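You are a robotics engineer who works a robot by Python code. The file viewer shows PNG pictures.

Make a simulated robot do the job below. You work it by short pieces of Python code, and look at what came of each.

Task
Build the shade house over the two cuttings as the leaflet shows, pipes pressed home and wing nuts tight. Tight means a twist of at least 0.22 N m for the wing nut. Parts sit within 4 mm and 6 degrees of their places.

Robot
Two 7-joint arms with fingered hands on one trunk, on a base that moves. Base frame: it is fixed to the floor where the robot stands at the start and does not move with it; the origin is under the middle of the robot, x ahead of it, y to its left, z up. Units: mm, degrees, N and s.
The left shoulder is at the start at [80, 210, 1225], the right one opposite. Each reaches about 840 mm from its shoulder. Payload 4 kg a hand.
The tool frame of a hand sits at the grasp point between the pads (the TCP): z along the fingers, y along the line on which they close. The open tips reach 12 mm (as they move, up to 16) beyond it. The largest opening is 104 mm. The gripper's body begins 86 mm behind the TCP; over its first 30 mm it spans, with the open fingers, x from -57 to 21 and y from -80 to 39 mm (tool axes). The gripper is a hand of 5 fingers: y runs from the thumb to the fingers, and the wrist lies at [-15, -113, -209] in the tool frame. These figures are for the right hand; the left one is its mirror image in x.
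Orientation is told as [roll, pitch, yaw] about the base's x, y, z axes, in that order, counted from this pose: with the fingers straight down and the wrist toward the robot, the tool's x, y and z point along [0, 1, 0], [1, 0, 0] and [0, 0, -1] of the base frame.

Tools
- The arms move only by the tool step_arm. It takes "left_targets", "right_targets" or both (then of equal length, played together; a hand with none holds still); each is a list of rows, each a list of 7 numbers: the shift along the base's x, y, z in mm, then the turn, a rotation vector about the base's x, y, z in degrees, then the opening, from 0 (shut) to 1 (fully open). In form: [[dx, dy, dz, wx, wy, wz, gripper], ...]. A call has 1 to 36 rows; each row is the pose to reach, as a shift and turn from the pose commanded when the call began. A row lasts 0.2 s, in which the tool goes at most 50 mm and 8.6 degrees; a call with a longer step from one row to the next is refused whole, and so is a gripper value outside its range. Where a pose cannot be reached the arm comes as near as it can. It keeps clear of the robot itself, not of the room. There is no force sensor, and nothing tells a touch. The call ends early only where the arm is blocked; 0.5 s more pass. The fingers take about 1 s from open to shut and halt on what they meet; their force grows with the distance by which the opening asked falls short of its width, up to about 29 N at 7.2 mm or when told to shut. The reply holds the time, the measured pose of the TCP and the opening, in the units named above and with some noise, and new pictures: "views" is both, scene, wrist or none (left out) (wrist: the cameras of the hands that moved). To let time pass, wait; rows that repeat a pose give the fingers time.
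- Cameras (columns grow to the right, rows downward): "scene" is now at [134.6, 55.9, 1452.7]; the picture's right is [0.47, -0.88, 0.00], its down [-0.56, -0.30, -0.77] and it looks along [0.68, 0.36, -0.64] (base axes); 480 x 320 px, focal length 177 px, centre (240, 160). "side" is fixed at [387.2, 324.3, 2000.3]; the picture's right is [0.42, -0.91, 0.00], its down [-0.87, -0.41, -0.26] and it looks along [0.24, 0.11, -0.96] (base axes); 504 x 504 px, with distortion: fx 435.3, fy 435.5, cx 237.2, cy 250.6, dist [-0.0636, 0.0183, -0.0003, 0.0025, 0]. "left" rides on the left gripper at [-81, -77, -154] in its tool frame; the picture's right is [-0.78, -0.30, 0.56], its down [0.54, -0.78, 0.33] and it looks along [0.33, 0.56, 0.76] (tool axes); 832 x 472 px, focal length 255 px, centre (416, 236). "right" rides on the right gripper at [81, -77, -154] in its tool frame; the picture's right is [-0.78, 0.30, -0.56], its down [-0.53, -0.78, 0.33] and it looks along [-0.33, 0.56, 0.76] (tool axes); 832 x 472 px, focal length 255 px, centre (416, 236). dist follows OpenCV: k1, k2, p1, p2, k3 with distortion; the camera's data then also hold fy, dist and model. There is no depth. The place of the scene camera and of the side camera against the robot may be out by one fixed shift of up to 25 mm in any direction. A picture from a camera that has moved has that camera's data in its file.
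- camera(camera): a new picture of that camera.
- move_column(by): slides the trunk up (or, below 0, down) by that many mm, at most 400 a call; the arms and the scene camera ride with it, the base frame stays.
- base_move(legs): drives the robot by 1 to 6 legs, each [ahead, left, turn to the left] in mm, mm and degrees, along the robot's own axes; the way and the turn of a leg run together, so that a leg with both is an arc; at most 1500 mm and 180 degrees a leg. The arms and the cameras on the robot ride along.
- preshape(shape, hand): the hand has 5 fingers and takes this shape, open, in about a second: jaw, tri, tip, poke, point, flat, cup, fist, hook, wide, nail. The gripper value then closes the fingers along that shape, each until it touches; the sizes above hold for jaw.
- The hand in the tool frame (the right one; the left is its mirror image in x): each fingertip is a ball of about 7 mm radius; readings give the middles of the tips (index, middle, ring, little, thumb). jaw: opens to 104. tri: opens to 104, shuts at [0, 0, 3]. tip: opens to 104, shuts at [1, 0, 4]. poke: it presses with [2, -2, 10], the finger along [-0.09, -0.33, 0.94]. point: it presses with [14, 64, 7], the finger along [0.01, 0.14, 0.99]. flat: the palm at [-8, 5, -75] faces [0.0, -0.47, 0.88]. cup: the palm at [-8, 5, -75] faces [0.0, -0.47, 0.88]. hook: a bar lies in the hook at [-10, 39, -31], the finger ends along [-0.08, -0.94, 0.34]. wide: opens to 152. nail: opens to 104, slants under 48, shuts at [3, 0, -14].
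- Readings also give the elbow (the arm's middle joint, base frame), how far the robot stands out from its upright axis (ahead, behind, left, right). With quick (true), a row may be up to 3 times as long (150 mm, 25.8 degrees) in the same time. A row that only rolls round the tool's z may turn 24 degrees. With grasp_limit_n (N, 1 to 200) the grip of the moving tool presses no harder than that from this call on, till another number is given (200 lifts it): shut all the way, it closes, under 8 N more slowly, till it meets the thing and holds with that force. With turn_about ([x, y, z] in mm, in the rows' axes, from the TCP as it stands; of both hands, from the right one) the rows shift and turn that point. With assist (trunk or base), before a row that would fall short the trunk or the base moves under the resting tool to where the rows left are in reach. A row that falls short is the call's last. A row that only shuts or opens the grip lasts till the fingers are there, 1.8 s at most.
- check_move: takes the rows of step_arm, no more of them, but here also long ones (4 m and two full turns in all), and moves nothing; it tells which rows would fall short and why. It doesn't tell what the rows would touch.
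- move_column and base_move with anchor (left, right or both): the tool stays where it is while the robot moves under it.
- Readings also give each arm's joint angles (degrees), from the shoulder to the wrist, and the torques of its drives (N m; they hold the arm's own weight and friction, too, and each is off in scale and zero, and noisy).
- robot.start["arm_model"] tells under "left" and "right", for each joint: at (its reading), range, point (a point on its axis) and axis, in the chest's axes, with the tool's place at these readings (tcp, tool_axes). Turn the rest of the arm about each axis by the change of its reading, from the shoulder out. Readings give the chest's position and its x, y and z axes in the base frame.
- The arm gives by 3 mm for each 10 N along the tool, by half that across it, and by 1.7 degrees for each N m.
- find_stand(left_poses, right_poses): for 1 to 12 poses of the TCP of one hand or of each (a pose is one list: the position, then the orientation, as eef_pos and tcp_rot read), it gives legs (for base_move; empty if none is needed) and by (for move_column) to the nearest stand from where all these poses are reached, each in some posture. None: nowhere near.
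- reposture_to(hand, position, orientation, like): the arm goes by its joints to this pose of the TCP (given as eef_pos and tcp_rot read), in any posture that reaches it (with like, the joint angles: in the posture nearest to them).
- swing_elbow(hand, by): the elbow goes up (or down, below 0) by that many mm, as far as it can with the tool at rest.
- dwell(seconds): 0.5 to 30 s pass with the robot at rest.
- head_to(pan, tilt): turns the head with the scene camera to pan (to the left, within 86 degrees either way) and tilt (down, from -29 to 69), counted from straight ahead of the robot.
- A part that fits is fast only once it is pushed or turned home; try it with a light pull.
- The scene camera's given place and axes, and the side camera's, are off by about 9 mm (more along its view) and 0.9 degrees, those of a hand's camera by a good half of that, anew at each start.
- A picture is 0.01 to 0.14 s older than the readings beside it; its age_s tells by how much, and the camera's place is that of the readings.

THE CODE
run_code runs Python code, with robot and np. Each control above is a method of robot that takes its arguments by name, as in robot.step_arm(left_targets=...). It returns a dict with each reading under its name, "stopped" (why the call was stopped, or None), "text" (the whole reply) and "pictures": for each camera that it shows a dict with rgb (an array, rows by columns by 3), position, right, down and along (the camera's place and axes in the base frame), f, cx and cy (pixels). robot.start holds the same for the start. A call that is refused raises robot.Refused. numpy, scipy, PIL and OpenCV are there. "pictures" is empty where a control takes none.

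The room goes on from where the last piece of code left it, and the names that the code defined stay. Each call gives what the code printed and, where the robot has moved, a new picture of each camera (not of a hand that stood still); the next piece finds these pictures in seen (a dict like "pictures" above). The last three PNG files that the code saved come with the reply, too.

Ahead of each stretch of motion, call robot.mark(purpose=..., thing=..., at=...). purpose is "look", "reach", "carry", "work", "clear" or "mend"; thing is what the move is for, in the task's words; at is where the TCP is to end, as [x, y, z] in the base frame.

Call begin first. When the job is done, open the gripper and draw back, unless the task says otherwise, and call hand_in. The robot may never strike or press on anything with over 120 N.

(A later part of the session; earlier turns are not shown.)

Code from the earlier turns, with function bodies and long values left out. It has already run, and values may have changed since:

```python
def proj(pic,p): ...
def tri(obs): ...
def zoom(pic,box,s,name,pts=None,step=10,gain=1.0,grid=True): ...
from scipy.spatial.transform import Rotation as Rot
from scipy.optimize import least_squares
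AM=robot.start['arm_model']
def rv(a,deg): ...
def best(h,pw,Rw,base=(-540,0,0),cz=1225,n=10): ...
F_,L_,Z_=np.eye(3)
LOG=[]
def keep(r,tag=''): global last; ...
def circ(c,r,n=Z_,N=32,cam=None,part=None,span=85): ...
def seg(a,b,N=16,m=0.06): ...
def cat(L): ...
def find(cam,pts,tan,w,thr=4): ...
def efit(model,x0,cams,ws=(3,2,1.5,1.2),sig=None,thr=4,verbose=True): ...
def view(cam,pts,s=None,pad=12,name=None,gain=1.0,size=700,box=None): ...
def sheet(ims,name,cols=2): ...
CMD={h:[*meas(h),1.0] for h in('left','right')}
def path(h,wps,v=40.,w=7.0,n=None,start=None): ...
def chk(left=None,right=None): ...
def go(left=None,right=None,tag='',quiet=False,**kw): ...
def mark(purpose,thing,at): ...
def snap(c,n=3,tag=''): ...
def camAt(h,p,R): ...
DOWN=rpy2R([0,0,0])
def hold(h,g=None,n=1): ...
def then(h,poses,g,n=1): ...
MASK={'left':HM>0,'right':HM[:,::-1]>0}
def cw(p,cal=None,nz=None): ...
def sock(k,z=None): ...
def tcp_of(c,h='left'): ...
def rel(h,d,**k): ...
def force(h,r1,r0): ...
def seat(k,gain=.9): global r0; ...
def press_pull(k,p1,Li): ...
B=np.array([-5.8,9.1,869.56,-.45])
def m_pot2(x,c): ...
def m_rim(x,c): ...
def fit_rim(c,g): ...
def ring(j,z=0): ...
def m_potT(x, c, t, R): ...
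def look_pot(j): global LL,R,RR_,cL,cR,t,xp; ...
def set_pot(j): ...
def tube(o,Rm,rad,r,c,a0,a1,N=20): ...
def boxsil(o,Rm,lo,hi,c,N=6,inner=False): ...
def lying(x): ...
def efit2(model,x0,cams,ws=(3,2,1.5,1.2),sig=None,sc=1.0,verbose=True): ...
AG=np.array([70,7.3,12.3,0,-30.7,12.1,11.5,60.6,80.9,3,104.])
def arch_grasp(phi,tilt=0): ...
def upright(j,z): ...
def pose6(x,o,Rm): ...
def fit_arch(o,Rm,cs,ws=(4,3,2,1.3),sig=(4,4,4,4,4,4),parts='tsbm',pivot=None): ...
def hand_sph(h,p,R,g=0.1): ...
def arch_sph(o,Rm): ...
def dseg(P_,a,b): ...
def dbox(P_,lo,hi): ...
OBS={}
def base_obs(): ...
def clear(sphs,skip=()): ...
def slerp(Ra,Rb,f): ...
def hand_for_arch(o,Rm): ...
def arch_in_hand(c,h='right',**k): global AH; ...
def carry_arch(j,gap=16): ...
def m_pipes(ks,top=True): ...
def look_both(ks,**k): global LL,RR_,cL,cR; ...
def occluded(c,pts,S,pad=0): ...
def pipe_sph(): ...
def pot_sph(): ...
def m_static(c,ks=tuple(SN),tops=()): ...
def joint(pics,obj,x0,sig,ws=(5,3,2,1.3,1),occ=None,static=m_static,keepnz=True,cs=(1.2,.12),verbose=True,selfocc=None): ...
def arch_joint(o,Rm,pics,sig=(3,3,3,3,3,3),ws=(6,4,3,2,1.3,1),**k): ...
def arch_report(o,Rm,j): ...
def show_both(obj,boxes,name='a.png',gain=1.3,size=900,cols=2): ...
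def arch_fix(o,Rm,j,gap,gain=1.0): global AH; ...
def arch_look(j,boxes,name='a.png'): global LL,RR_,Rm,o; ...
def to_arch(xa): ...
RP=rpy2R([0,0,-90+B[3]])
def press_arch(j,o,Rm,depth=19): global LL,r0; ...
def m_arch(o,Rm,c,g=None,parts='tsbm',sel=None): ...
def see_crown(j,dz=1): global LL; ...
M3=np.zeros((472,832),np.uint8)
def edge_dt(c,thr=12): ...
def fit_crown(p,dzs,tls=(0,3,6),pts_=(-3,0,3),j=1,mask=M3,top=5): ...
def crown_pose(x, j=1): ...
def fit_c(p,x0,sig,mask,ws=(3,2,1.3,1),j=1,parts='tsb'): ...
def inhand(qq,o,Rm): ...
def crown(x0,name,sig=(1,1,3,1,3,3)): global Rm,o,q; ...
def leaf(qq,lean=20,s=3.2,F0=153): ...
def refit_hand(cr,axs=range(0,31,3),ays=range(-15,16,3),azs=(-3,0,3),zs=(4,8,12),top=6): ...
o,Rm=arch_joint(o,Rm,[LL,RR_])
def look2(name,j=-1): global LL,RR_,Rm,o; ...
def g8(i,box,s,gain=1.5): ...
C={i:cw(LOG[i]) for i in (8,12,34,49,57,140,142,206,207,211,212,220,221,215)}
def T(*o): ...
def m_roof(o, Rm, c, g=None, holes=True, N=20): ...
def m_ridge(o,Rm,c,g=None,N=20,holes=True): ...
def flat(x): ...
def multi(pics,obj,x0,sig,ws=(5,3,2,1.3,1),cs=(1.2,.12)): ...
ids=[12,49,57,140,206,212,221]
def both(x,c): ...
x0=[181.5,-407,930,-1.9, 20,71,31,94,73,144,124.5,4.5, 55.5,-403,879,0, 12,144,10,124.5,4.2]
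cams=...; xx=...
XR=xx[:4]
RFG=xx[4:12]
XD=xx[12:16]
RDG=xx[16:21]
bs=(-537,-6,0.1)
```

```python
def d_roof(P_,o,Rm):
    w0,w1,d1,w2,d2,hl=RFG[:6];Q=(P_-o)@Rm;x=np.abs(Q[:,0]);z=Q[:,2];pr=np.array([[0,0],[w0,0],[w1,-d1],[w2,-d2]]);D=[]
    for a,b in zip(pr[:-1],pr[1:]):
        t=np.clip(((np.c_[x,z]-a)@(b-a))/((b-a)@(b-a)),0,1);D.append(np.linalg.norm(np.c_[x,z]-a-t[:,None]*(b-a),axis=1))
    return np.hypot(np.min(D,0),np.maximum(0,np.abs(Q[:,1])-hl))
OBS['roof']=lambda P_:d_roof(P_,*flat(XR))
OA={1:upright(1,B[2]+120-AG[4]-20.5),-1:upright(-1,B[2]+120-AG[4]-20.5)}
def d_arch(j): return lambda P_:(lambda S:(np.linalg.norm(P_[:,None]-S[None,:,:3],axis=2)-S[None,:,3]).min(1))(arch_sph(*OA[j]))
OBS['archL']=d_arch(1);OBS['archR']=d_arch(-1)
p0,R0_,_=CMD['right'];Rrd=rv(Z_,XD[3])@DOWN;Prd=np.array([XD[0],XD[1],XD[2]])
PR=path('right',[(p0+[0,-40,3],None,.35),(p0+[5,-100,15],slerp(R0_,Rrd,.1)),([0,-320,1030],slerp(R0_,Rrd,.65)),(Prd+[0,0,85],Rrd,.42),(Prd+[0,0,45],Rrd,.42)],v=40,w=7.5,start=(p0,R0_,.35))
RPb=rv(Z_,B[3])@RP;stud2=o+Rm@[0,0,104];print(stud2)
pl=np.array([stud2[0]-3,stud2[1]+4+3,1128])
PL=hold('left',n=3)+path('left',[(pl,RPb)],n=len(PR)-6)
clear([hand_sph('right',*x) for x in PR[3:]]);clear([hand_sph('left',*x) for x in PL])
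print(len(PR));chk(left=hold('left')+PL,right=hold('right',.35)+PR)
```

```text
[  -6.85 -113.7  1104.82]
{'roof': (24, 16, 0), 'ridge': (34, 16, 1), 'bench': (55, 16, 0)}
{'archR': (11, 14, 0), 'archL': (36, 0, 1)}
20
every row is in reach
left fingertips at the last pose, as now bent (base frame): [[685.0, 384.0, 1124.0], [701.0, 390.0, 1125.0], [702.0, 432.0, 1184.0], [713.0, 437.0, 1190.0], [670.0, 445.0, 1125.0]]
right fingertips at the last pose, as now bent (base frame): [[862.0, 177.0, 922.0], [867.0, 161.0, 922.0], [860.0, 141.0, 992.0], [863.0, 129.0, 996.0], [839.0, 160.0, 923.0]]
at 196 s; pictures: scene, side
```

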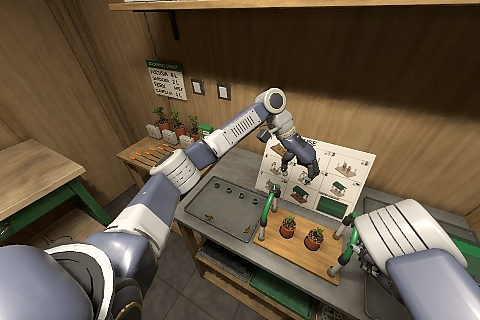

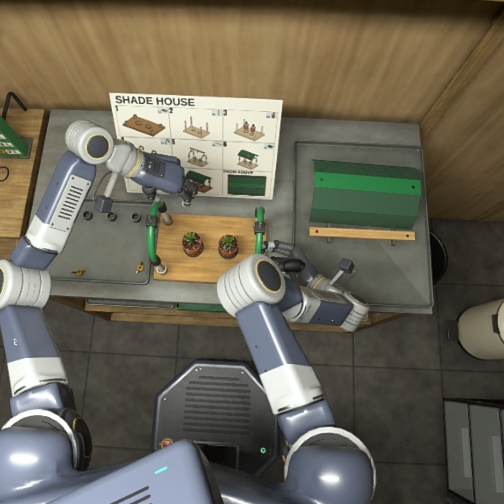

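```python
mark('clear','arch',PR[-1][0])
r=go(right=hold('right',.35),tag='release arch2',quiet=True);print(r['right_opening'])
mark('reach','arch',pl)
r=go(left=PL,right=PR,tag='above crown R')
r_free=dict(r)
ql=snap('left',4);ql['nz']=np.array([0,-2,2.5,0,0,0.])
oa,Ra=arch_joint(*OA[-1],[ql],sig=(1,1,1.5,1.5,.7,.5));arch_report(oa,Ra,-1);c=cw(ql);t,R=tcp_of(c);print('tcp',t,'stud in tool',R.T@(oa+Ra@[0,0,104]-t))
view(c,m_arch(oa,Ra,c)[0],name='r1.png',gain=1.4,size=900)
```

```text
36.1
left at [  -8.75 -107.52 1127.6 ] off [ 1.09 -0.82 -0.4 ] rot off [0.  0.3 0.1] open 46.7 q [2, 80, -61, 57, 89, -80, -40]
right at [  53.97 -403.13  927.4 ] off [-2.15  1.11  2.09] rot off [-0.2   0.4  -0.12] open 42.7 q [-10, 69, 94, 68, -35, -64, -73]
joint [ 0.61  0.61  1.3  -1.06 -0.07 -0.55] med 0.26 [('left', [-1.5, -2.4, 0.4, 0.0, 0.1, -0.1], 165, 84)]
FR mouth minus pipe top [  0.68  -0.63 -19.22]
BR mouth minus pipe top [  0.7   -1.98 -19.01]
turn needed [1.06 0.07 0.55]
tcp [  -8.71 -110.71 1128.3 ] stud in tool [ 2.7   3.51 23.15]
at 202 s; pictures: scene, right, left, side, r1.png
```

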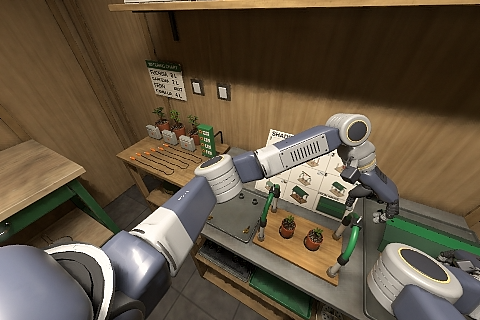

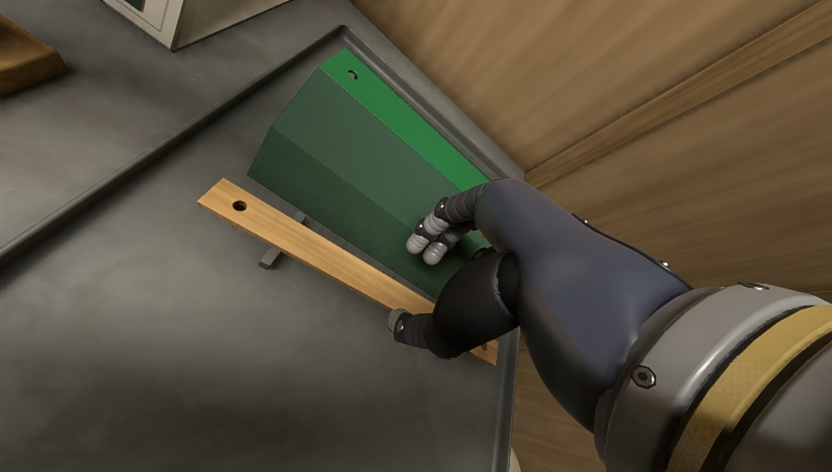

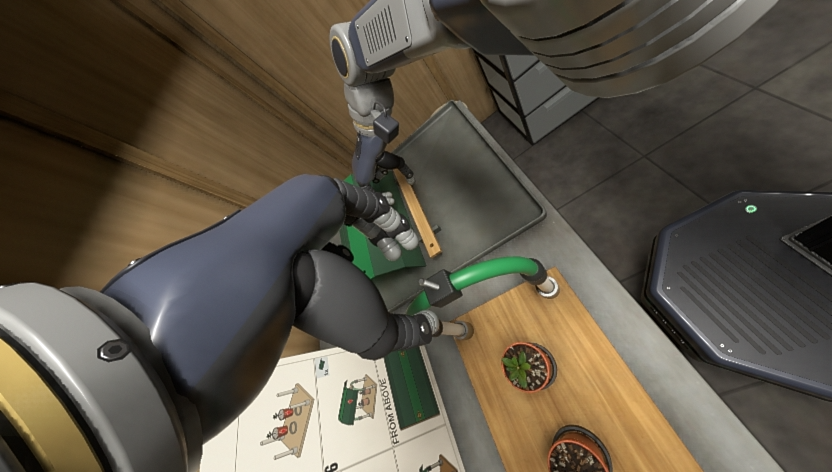

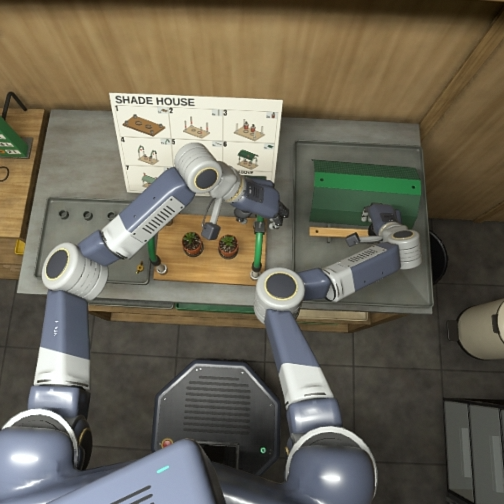

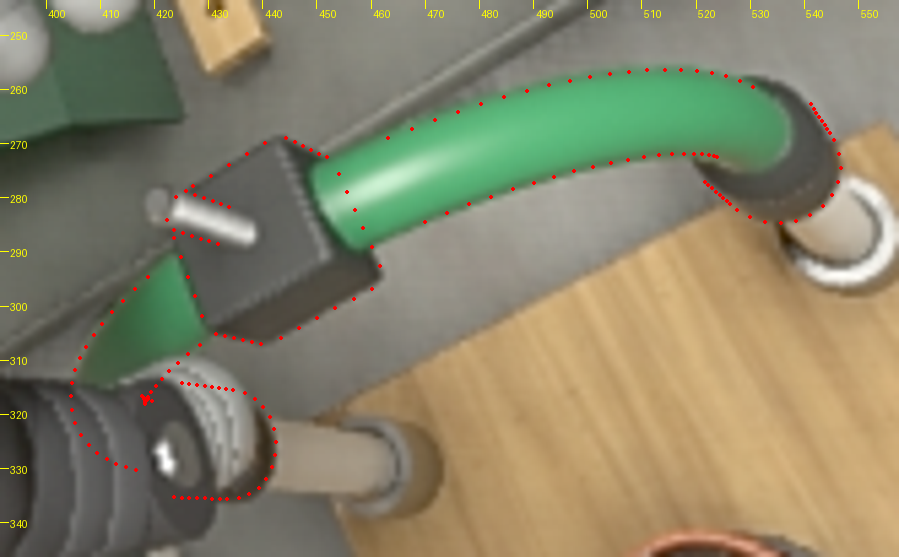

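```python
p1=CMD['left'][0]+[-1,0,0];p1[2]=1035
mark('work','arch',p1)
ps=path('left',[(p1+[0,0,25],None,.4),(p1,None,.3)],v=18);ps=then('left',ps,0.)
r=go(left=ps,grasp_limit_n=6,tag='cage crown R');print(force('left',r,r_free),r['left_fingertips'])
def crown2(dz,j=-1):
    q=snap('left',4);q['nz']=np.array([0,-2.5,2,0,0,0.]);q['mask']=M3>0
    o_,R_=upright(j,B[2]+120-AG[4]+dz);o_,R_=arch_joint(o_,R_,[q],sig=(1,1,3,1.5,.7,.5),ws=(4,3,2,1.3,1));arch_report(o_,R_,j);print(inhand(q,o_,R_));c=cw(q)
    return view(c,m_arch(o_,R_,c)[0],gain=1.6,size=900,box=(335,195,595,355))
ims=[crown2(-20)]
ok=True
for d in (18,13):
    r=go(left=then('left',rel('left',[0,0,-d],n=4),0,1),tag='palm press R');f=force('left',r,r_free);print(f,r['left_joint torques'])
    if np.hypot(f[0],f[1])>13: ok=False;break
ims.append(crown2(-21))
sheet(ims,'r2.png')
```

```text
left at [ -10.28 -108.08 1036.6 ] off [ 0.56 -1.38  1.6 ] rot off [ 0.2 -0.  -0.1] open 6.7 q [3, 71, -66, 57, 86, -72, -46]
[-2.18 -0.57 -2.42] [[-8.4, 5.6, 2.3], [8.6, 8.0, 2.9], [24.7, -3.4, -66.5], [36.4, -5.6, -69.7], [-0.1, -7.2, 1.8]]
joint [ 0.16  1.63 -3.36 -3.75 -0.33  0.64] med 0.20 [('left', [-1.5, -2.1, 0.3, 0.0, 0.1, -0.1], 154, 89)]
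FR mouth minus pipe top [  0.6   -3.5  -23.29]
BR mouth minus pipe top [  0.64  -1.92 -22.47]
turn needed [ 3.75  0.33 -0.64]
[array([-65.4,   9.7,  71. ]), array([74.6,  6.5, 69.6]), array([  3.5,   1.3, -30.9]), array([  3.1,  -0.9, -64.1])]
left at [  -8.7  -109.49 1033.8 ] off [ 2.15 -2.79 16.8 ] rot off [-0.62 -1.29 -0.29] open 7.1 q [3, 70, -65, 57, 86, -70, -47]
[  0.97  -0.12 -29.07] [1.2, 1.56, -3.76, -3.07, -2.05, -1.54, 0.4]
left at [  -7.37 -112.3  1032.1 ] off [ 3.48 -5.6  28.1 ] rot off [-1.15 -2.48 -0.48] open 7.5 q [2, 70, -65, 57, 85, -69, -48]
[  1.68   0.36 -49.38] [0.82, -7.76, -8.42, -8.89, -3.61, -3.27, 0.58]
joint [-0.39  3.3  -0.4  -4.57 -0.76  0.41] med 0.21 [('left', [-1.3, -1.0, 1.0, -0.1, 0.1, -0.1], 150, 88)]
FR mouth minus pipe top [  0.62  -2.85 -21.38]
BR mouth minus pipe top [  0.65  -1.78 -19.48]
turn needed [ 4.57  0.76 -0.41]
[array([-70.8,   3. ,  61. ]), array([69.1, -0.3, 65.1]), array([  1.9,  -4.7, -38.1]), array([  2.8,  -6.8, -71.3])]
at 214 s; pictures: scene, left, side, r2.png
```

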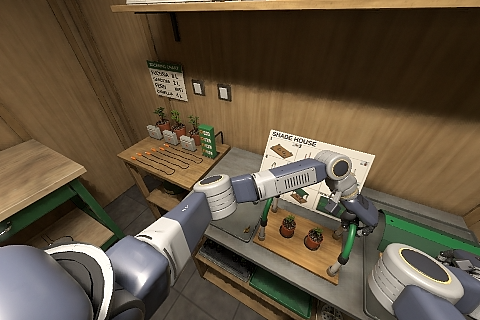

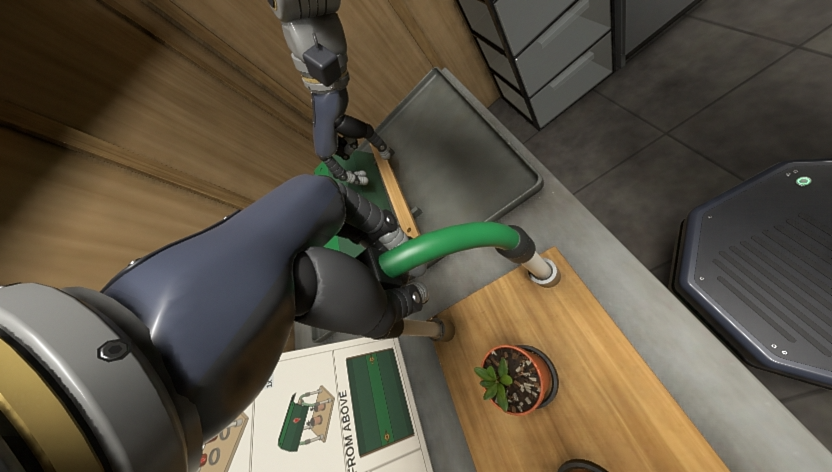

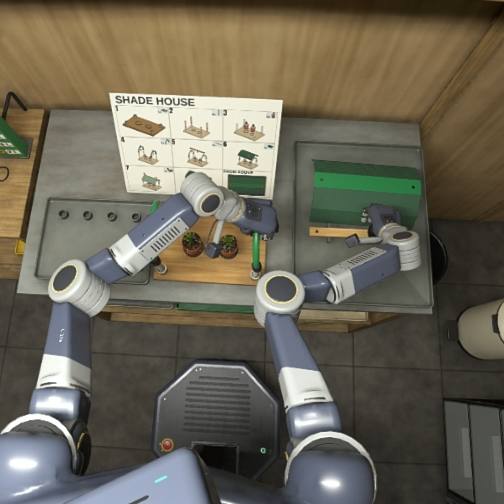

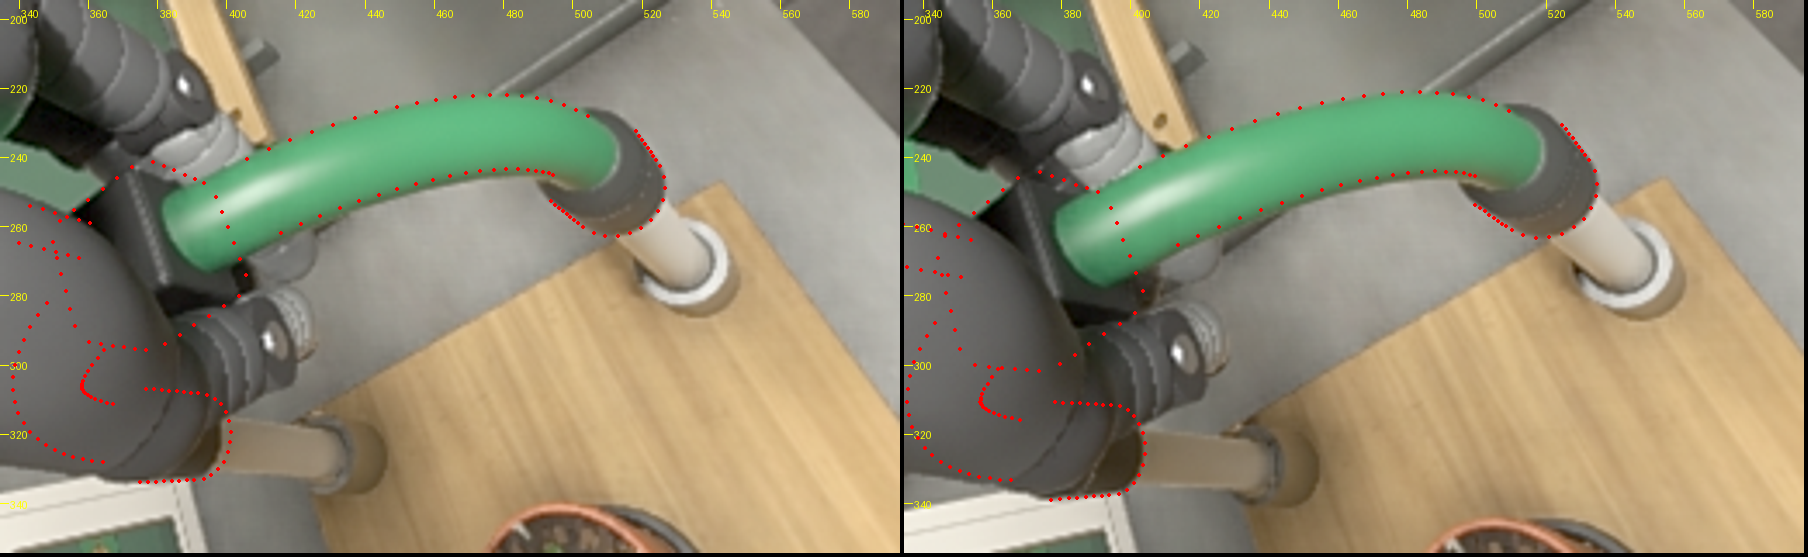

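```python
p1=CMD['left'][0]+[0,-6.5,-4]
mark('work','arch',p1)
r=go(left=then('left',path('left',[(p1,)],n=4),0,1),tag='palm press R');f=force('left',r,r_free);print(f,r['left_joint torques'])
sd=snap('side',4);sc=snap('scene',4)
ims=[crown2(-21)]
for q_ in (sd,sc):
    c=cw(q_);ims.append(view(c,np.r_[m_arch(*OA[-1],c,parts='ts')[0][::2],m_pipes(['FR','BR'])(c)[0]],gain=1.3,size=520,pad=8))
sheet(ims,'r1.png',cols=3)
```

```text
left at [  -6.4  -118.65 1029.3 ] off [ 4.45 -5.45 29.3 ] rot off [-0.96 -2.78 -0.68] open 8.3 q [1, 70, -65, 56, 84, -69, -48]
[  0.87   0.52 -52.4 ] [1.02, -9.75, -9.46, -9.36, -3.63, -3.64, 0.65]
joint [ 0.11  0.47  1.82 -0.91 -0.06  0.21] med 0.22 [('left', [-1.3, -1.8, 0.5, -0.1, 0.0, -0.0], 148, 94)]
FR mouth minus pipe top [  0.18  -0.8  -19.19]
BR mouth minus pipe top [  0.22  -0.28 -19.02]
turn needed [ 0.91  0.06 -0.21]
[array([-71.7,  -5.4,  57. ]), array([68.1, -8.4, 63.4]), array([  2.9,  -6.9, -41.1]), array([  4.4,  -6.9, -74.4])]
at 215 s; pictures: scene, left, side, r1.png
```

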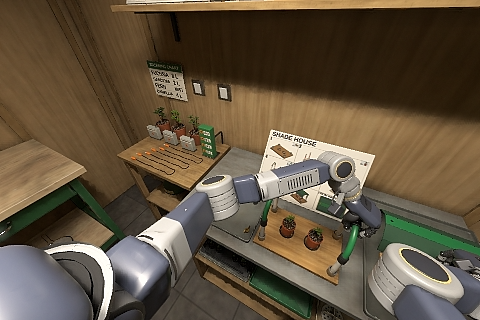

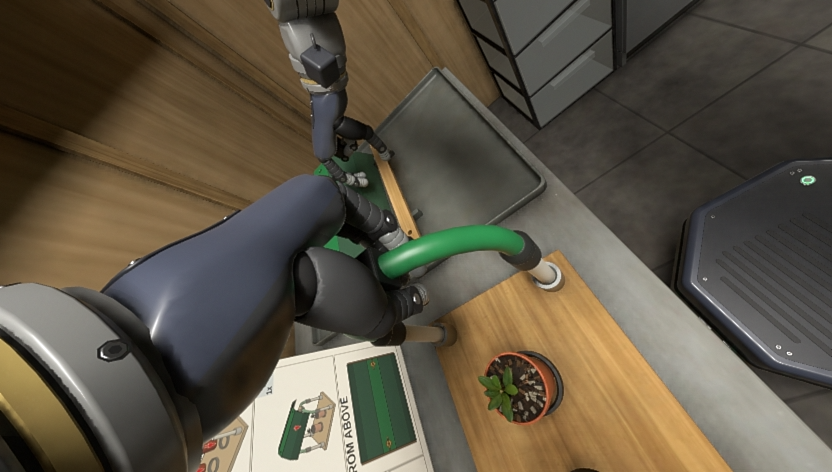

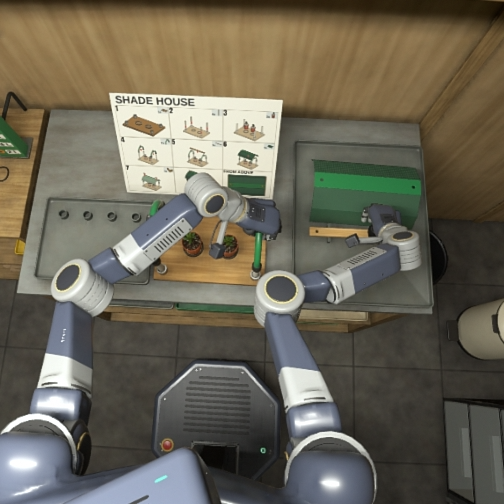

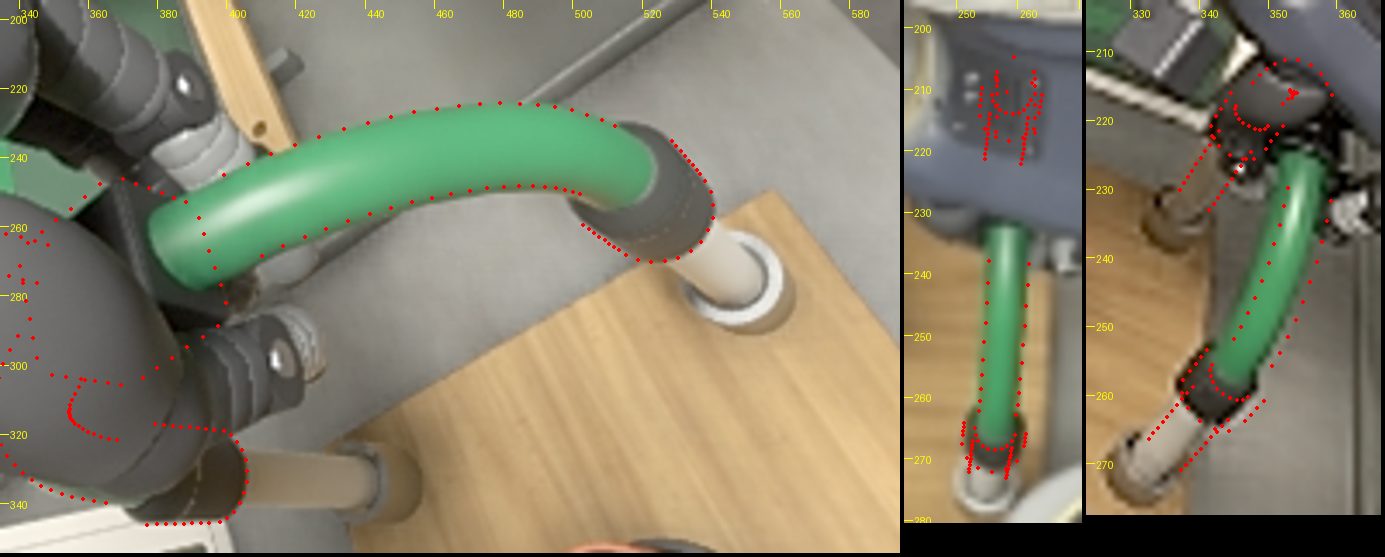

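```python
mark('work','arch',CMD['left'][0]+[0,0,-5])
r=go(left=then('left',rel('left',[0,0,-5],n=2),0,2),tag='palm press R');print(force('left',r,r_free))
p=CMD['left'][0].copy();p[2]=1046;p[1]=-111.5
mark('work','arch',p)
ps=path('left',[(p-[0,1,10],)],n=4);ps+=path('left',[(p,)],n=3,start=list(ps[-1]));ps=then('left',ps,0,1)
r=go(left=ps,tag='pull crown R');print(force('left',r,r_free),r['left_joint torques'],r['left_fingertips'])
q=snap('left',4);c=cw(q);zoom(c,(335,195,595,355),5,'r2.png',gain=1.5,pts=proj(c,m_arch(*OA[-1],c)[0]))
```

```text
left at [  -6.01 -119.02 1029.5 ] off [ 4.83 -5.82 34.5 ] rot off [-1.07 -3.18 -0.57] open 8.3 q [1, 70, -65, 56, 84, -68, -48]
[  0.51   0.64 -58.11]
left at [ -10.   -111.87 1045.6 ] off [ 0.85 -0.37 -0.4 ] rot off [ 0.1  0.3 -0.1] open 4.9 q [2, 72, -65, 57, 86, -72, -44]
[-1.09 -0.47  0.47] [1.01, 14.78, 3.79, 3.47, 0.95, 0.42, 0.19] [[-8.7, 9.4, 3.3], [9.0, 8.1, 2.7], [24.9, -5.6, -62.5], [35.6, -7.3, -68.0], [0.1, -5.6, 1.7]]
at 218 s; pictures: scene, left, side, r2.png
```

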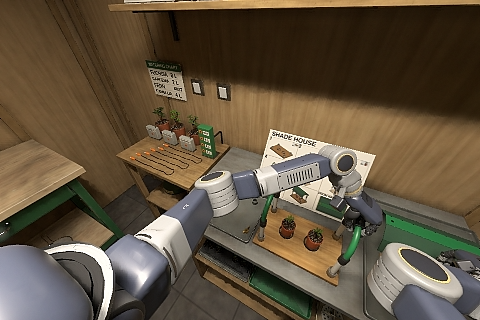

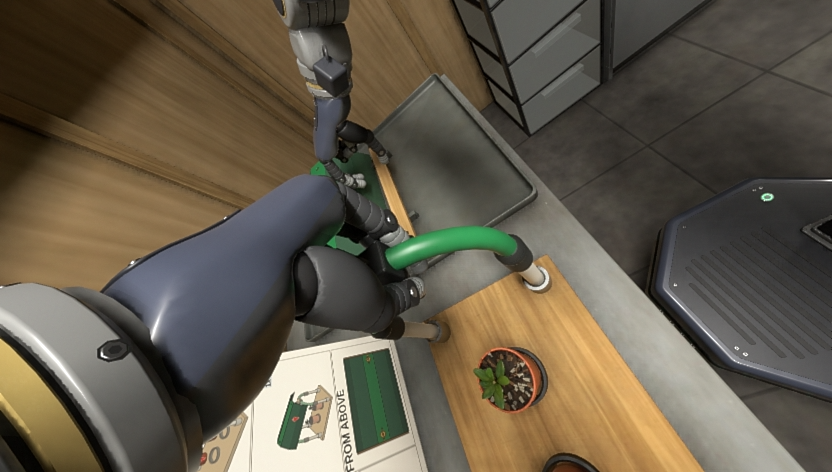

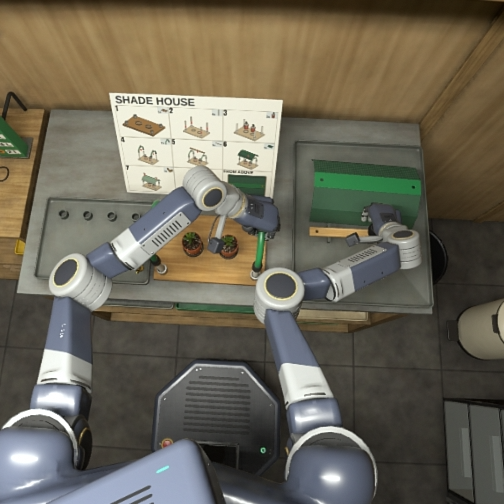

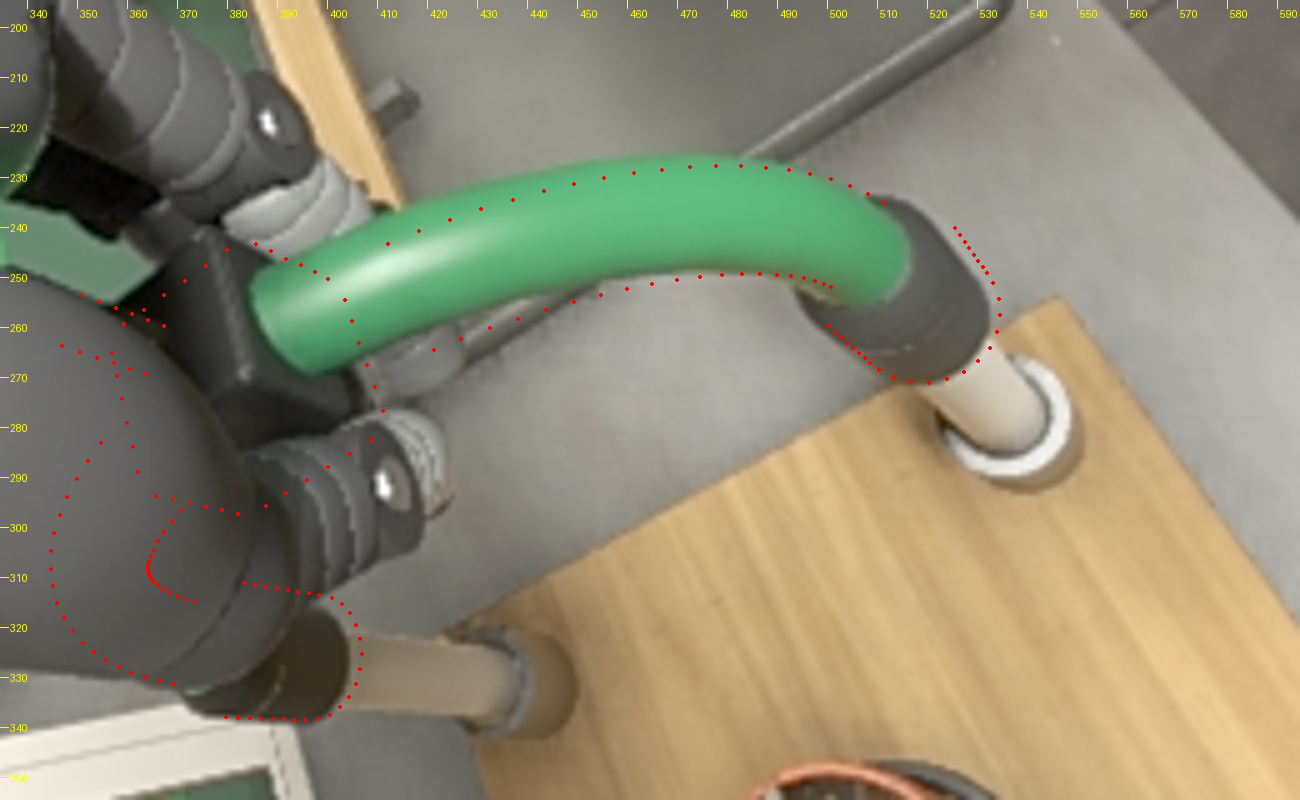

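```python
ims=[crown2(d) for d in (-12,-19)]
for q_ in [x for x in LOG[-14:] if x['cam']=='left' and not x.get('tag')]:
    qq=dict(q_);qq['mask']=M3>0;qq['nz']=np.array([-1,-2,.5,0,0,0.]);x,o_,R_=fit_c(qq,[0,0,-18,0,-18,0],[.7,.7,4,.5,4,3],M3,ws=(5,3,2,1.3,1),j=-1);print(q_['rd']['time'])
sheet(ims,'r1.png')
```

```text
joint [ 0.89 -2.84 -2.52  2.06  0.96 -0.18] med 0.20 [('left', [-0.1, -1.8, -1.0, 0.1, 0.1, -0.1], 151, 91)]
FR mouth minus pipe top [ -0.39  -0.07 -14.18]
BR mouth minus pipe top [ -0.37  -0.46 -16.57]
turn needed [-2.06 -0.96  0.18]
[array([-65.4,   0.5,  71.2]), array([74.5, -0.2, 72.6]), array([  5.6,   3.8, -29.4]), array([  5.9,   5. , -62.7])]
joint [-1.12 -0.79 -0.77 -0.96 -1.    0.4 ] med 0.20 [('left', [-0.7, -2.0, -0.7, 0.1, 0.1, -0.1], 152, 75)]
FR mouth minus pipe top [  0.2   -2.18 -20.04]
BR mouth minus pipe top [  0.22  -1.17 -17.58]
turn needed [ 0.96  1.   -0.4 ]
[array([-64.9,   2.4,  77.1]), array([75. ,  0.3, 73.4]), array([  2.4,  -0.4, -26.1]), array([  1.5,  -1. , -59.4])]
joint [  0.18  -0.03 -13.62  -0.63 -17.7   -0.02] med 0.21 [('left', [-1.4, -2.0, 0.2, 0.0, 0.0, -0.1], 154, 58)]
score 36.480362986718276 tcp [ -10.37 -109.98 1037.04] block in tool [  6.68   5.63 -38.25]
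209.1
joint [  0.21  -1.25 -17.51  -1.   -17.8   -4.78] med 0.21 [('left', [-0.9, -0.4, 0.5, 0.0, -0.0, -0.1], 149, 87)]
score 57.46299314650548 tcp [  -8.01 -114.67 1032.38] block in tool [  3.34  -5.72 -40.6 ]
213.4
joint [  0.17  -0.68 -18.91  -0.17 -18.72  -0.91] med 0.22 [('left', [-1.4, -1.8, 0.4, -0.1, 0.0, -0.0], 148, 93)]
score 65.55014612157356 tcp [  -7.76 -121.81 1030.93] block in tool [  2.79  -6.91 -41.23]
214.6
joint [ -0.12  -1.14 -17.42  -0.67 -16.97   0.46] med 0.19 [('left', [-0.3, -2.0, -0.9, 0.1, 0.1, -0.1], 153, 79)]
score 52.068448365246056 tcp [ -11.13 -115.58 1046.16] block in tool [  3.74   1.53 -27.63]
218.0
joint [ -0.12  -1.1  -17.29  -0.68 -16.95   0.52] med 0.19 [('left', [-0.4, -2.0, -0.9, 0.1, 0.1, -0.1], 151, 78)]
score 51.86103383751487 tcp [ -11.12 -115.6  1046.16] block in tool [  3.81   1.59 -27.7 ]
218.0
joint [ -0.13  -1.01 -17.06  -0.67 -16.99   0.65] med 0.19 [('left', [-0.3, -2.0, -0.9, 0.1, 0.1, -0.1], 152, 78)]
score 51.64189034869818 tcp [ -11.13 -115.59 1046.16] block in tool [  4.     1.78 -27.8 ]
218.0
at 218 s; pictures: r1.png
```

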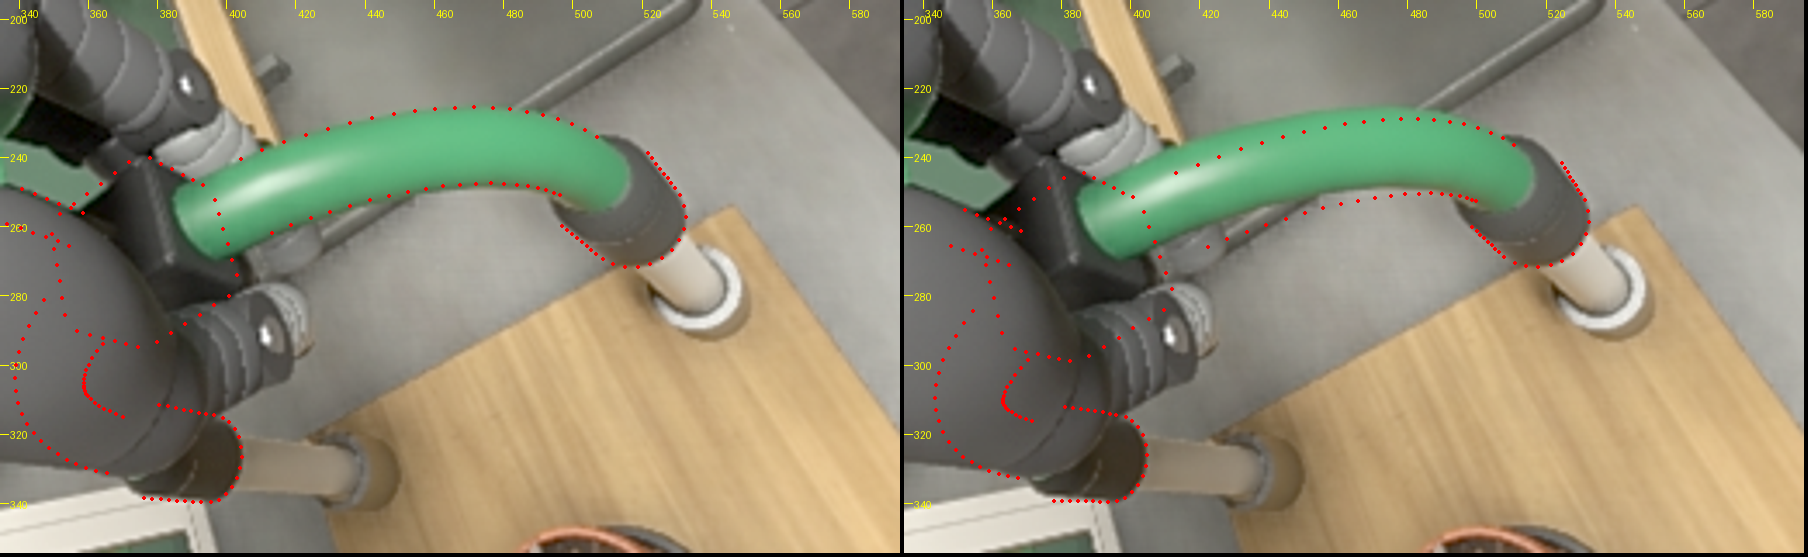

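```python
ML=MASK['left']>0
Prt=np.array([-6,9.5,1115.5]);HR=hand_sph('right',Prt,DOWN,.2)
b=best('right',Prt,DOWN,bs,1300);print(b)
arm=np.array([np.r_[HR[11,:3]*(1-s)+b[2]*s,50] for s in np.linspace(0,1,6)]);HRa=np.r_[HR,arm]
tg=np.array([[-6,134,1100],[-6,134,1116],[-6,-115,1100],[-6,-115,1116],[-18,-135,1112],[-18,154,1112],sock('FL',25),sock('BL',25),sock('FR',25),sock('FR',100),sock('FL',100)])
outs=[]
for yaw in (-105,-90,-75,-60,-45):
  for tl in (0,15,30,45):
    Rc=rv(Z_,yaw)@rv(L_,-tl)@DOWN
    for F0 in range(-180,101,40):
      for L0 in range(140,341,40):
        for z0 in range(1000,1201,40):
            p=np.array([F0,L0,z0],float);c=camAt('left',p,Rc);u=proj(c,tg)
            ok=(u[:,0]>15)&(u[:,0]<817)&(u[:,1]>15)&(u[:,1]<457)&((tg-c['position'])@c['along']>0)
            if not ok[:6].all(): continue
            ui=np.clip(u.round().astype(int),0,[831,471]);ok&=~ML[ui[:,1],ui[:,0]];ok&=~occluded(c,tg,HRa)
            if not ok[:6].all(): continue
            S=hand_sph('left',p,Rc,.45)
            if min((OBS[k](S[:,:3])-S[:,3]).min() for k in('archL','pipeFL','pipeBL','leaflet','bench'))<35: continue
            if (np.linalg.norm(S[:,None,:3]-HRa[None,:,:3],axis=2)-S[:,None,3]-HRa[None,:,3]).min()<40: continue
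            if (d_roof(S[:,:3],np.array([-6,9.5,1125.]),np.eye(3))-S[:,3]).min()<25: continue
            outs.append((np.linalg.norm(c['position']-tg[2]),int(ok.sum()),yaw,tl,p.tolist(),c['position'].round().tolist()))
outs.sort(key=lambda a:a[0]-15*a[1]);print(len(outs))
for x in outs[:25]: print(x)
c=camAt('right',Prt,DOWN);print(proj(c,tg[:6]).round())
```

```text
(24, array([-60.,  58.,  42.,  89., -47., -91.,   1.]), array([-348.,    3., 1129.]))
999
(np.float64(397.0132031984472), 11, -90, 15, [100.0, 140.0, 1120.0], [19.0, 254.0, 1243.0])
(np.float64(400.6799617944614), 11, -75, 30, [100.0, 140.0, 1160.0], [-15.0, 257.0, 1249.0])
(np.float64(408.0633118561736), 11, -45, 30, [-20.0, 180.0, 1160.0], [-178.0, 224.0, 1249.0])
(np.float64(410.46592863525206), 11, -75, 15, [100.0, 180.0, 1120.0], [-7.0, 270.0, 1243.0])
(np.float64(410.7151240662479), 11, -90, 0, [100.0, 180.0, 1120.0], [19.0, 259.0, 1269.0])
(np.float64(416.07498303825565), 11, -105, 15, [100.0, 140.0, 1120.0], [52.0, 271.0, 1243.0])
(np.float64(417.6357694136897), 11, -45, 45, [20.0, 220.0, 1040.0], [-151.0, 277.0, 1089.0])
(np.float64(418.5373916626646), 11, -45, 45, [20.0, 220.0, 1080.0], [-151.0, 277.0, 1129.0])
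(np.float64(421.5745212993055), 11, -45, 30, [-20.0, 220.0, 1080.0], [-178.0, 264.0, 1169.0])
(np.float64(423.23452192113166), 11, -45, 45, [20.0, 220.0, 1120.0], [-151.0, 277.0, 1169.0])
(np.float64(424.78109662106596), 11, -90, 30, [60.0, 140.0, 1160.0], [-21.0, 282.0, 1249.0])
(np.float64(395.10740717546184), 9, -60, 30, [100.0, 180.0, 1120.0], [-41.0, 263.0, 1209.0])
(np.float64(425.2978441917409), 11, -90, 30, [100.0, 140.0, 1160.0], [19.0, 282.0, 1249.0])
(np.float64(395.6598322916449), 9, -45, 45, [20.0, 180.0, 1160.0], [-151.0, 237.0, 1209.0])
(np.float64(426.0700402442136), 11, -75, 30, [100.0, 180.0, 1120.0], [-15.0, 297.0, 1209.0])
(np.float64(411.95865300092066), 10, -45, 45, [-20.0, 180.0, 1160.0], [-191.0, 237.0, 1209.0])
(np.float64(429.96633522562803), 11, -45, 30, [-20.0, 220.0, 1120.0], [-178.0, 264.0, 1209.0])
(np.float64(431.4692375660814), 11, -45, 15, [-60.0, 220.0, 1120.0], [-198.0, 244.0, 1243.0])
(np.float64(431.47356559869183), 11, -105, 15, [100.0, 140.0, 1160.0], [52.0, 271.0, 1283.0])
(np.float64(432.5273223711415), 11, -105, 30, [100.0, 140.0, 1120.0], [59.0, 298.0, 1209.0])
(np.float64(433.10837533698765), 11, -45, 45, [-20.0, 220.0, 1040.0], [-191.0, 277.0, 1089.0])
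(np.float64(433.53846282432784), 11, -60, 30, [100.0, 220.0, 1120.0], [-41.0, 303.0, 1209.0])
(np.float64(433.97785325183025), 11, -45, 45, [-20.0, 220.0, 1080.0], [-191.0, 277.0, 1129.0])
(np.float64(434.48149737525586), 11, -90, 15, [100.0, 180.0, 1120.0], [19.0, 294.0, 1243.0])
(np.float64(434.5707108580486), 11, -60, 30, [20.0, 220.0, 1040.0], [-121.0, 303.0, 1129.0])
[[243. 188.]
 [244. 174.]
 [509. 347.]
 [524. 347.]
 [533. 370.]
 [191. 169.]]
at 218 s; pictures: none, as the robot has not moved
```

```python
RDG=np.array([12,144.5,7.6,125,4.1]);RFG=np.array([21.9,73.6,29.9,97.2,73.4,145.2,125,4.2])
qr=snap('right',4);cr=cw(qr)
x=efit(lambda x,c:cat([m_ridge(*flat(x[:4]),c),m_roof(*flat(x[4:]),c)]),np.r_[XD,XR],[cr],ws=(4,3,2,1.3),sig=np.array([3,3,1.5,.5,3,3,1.5,.5])/2)
t,R=tcp_of(cr,'right');e=R.T@(np.array(x[:3])-[0,0,RDG[2]/2]-t);print('tcp',t,'ridge middle in tool',e,'yaw',x[3],np.degrees(Rot.from_matrix(R@DOWN.T).as_rotvec()))
view(cr,cat([m_ridge(*flat(x[:4]),cr),m_roof(*flat(x[4:]),cr)])[0],name='r1.png',gain=1.4,size=1100,box=(180,30,540,390))
XD_r=x[:4].copy();XR_r=x[4:].copy()
```

```text
fit [  55.42 -402.86  880.01    0.23  184.07 -406.82  927.82   -1.62] med px 0.13 n=162
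tcp [  54.44 -404.55  925.7 ] ridge middle in tool [ 1.77  1.14 49.48] yaw 0.22653532266286194 [-0.1   0.18  0.07]
at 218 s; pictures: r1.png
```

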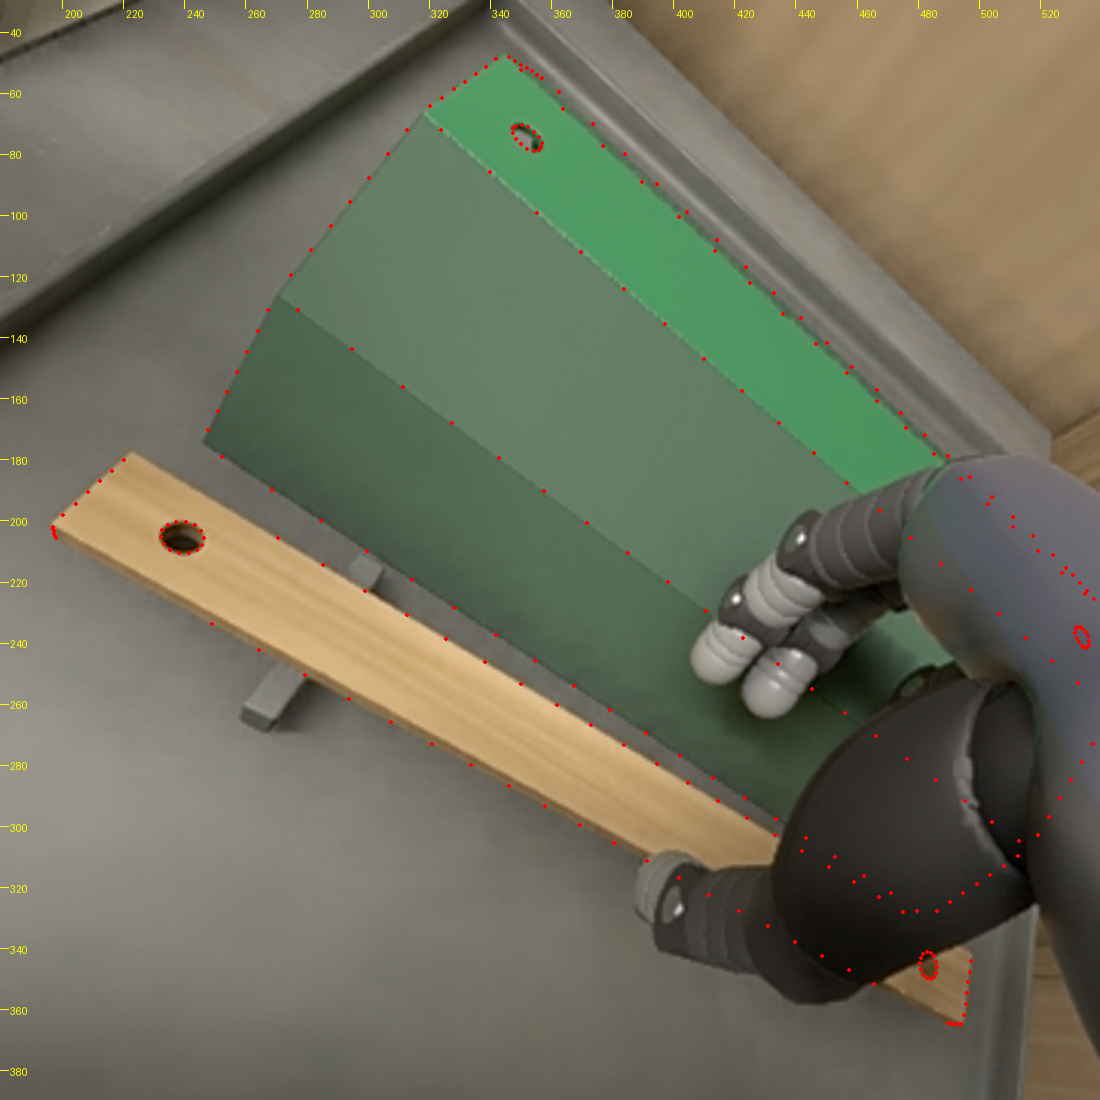

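```python
pr=CMD['right'][0]+R@(e-[-.5,0,3.5]);print(pr)
pl=CMD['left'][0]+[0,2.5,-7.5]
mark('reach','ridge',pr)
Rr=path('right',[(pr+[0,0,18],None,.38),(pr,None,.35)],v=15);Ll=path('left',[(pl,)],n=len(Rr))
Rr=then('right',Rr+Rr[-1:],0.);Ll=then('left',Ll+Ll[-1:],.45)
r=go(left=Ll,right=Rr,grasp_limit_n=8,tag='grip ridge');print(r['right_fingertips'],r['left_fingertips'])
if 17<r['right_opening']<27 and r['left_opening']>38:
    mark('carry','ridge',pr+[0,0,60])
    Ll=path('left',[(pl+[0,-3,45],),([-8,-108,1132],)],v=22);Rr=path('right',[(pr+[0,0,20],),(pr+[-5,3,70],)],n=len(Ll))
    r=go(left=Ll,right=Rr,tag='lift ridge')
    qr=snap('right',4);qlR=snap('left',4)
    cr=cw(qr);t,R=tcp_of(cr,'right');zoom(cr,(150,120,580,400),3,'r2.png',gain=1.4,pts=proj(cr,m_ridge(t+R@[-.5,0,-.3],R@DOWN.T,cr)[0]))
```

```text
[  57.11 -402.04  879.31]
left at [ -10.34 -110.33 1041.8 ] off [ 0.51 -1.33  3.3 ] rot off [-0.2 -0.2  0. ] open 47.1 q [2, 71, -65, 57, 86, -72, -45]
right at [  55.3  -401.73  879.5 ] off [-1.81  0.32  0.19] rot off [-0.    0.1  -0.22] open 18.6 q [-8, 64, 96, 62, -32, -58, -75]
[[8.8, 14.9, 4.9], [-8.3, 15.9, 3.9], [-25.1, -6.5, -61.3], [-34.7, -8.2, -65.9], [-0.3, -18.8, 3.3]] [[-9.4, 31.4, 4.4], [8.5, 30.9, 4.8], [26.0, -7.2, -54.7], [35.8, -9.3, -61.9], [1.0, -32.4, 2.7]]
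left at [  -7.   -108.24 1131.5 ] off [ 1.   -0.24 -0.5 ] rot off [0.1 0.3 0. ] open 47.2 q [1, 81, -61, 56, 89, -80, -41]
right at [  52.34 -399.98  949.2 ] off [ 0.23 -0.93 -0.11] rot off [-0.    0.2  -0.22] open 18.1 q [-11, 71, 93, 72, -37, -66, -73]
at 223 s; pictures: scene, right, left, side, r2.png
```

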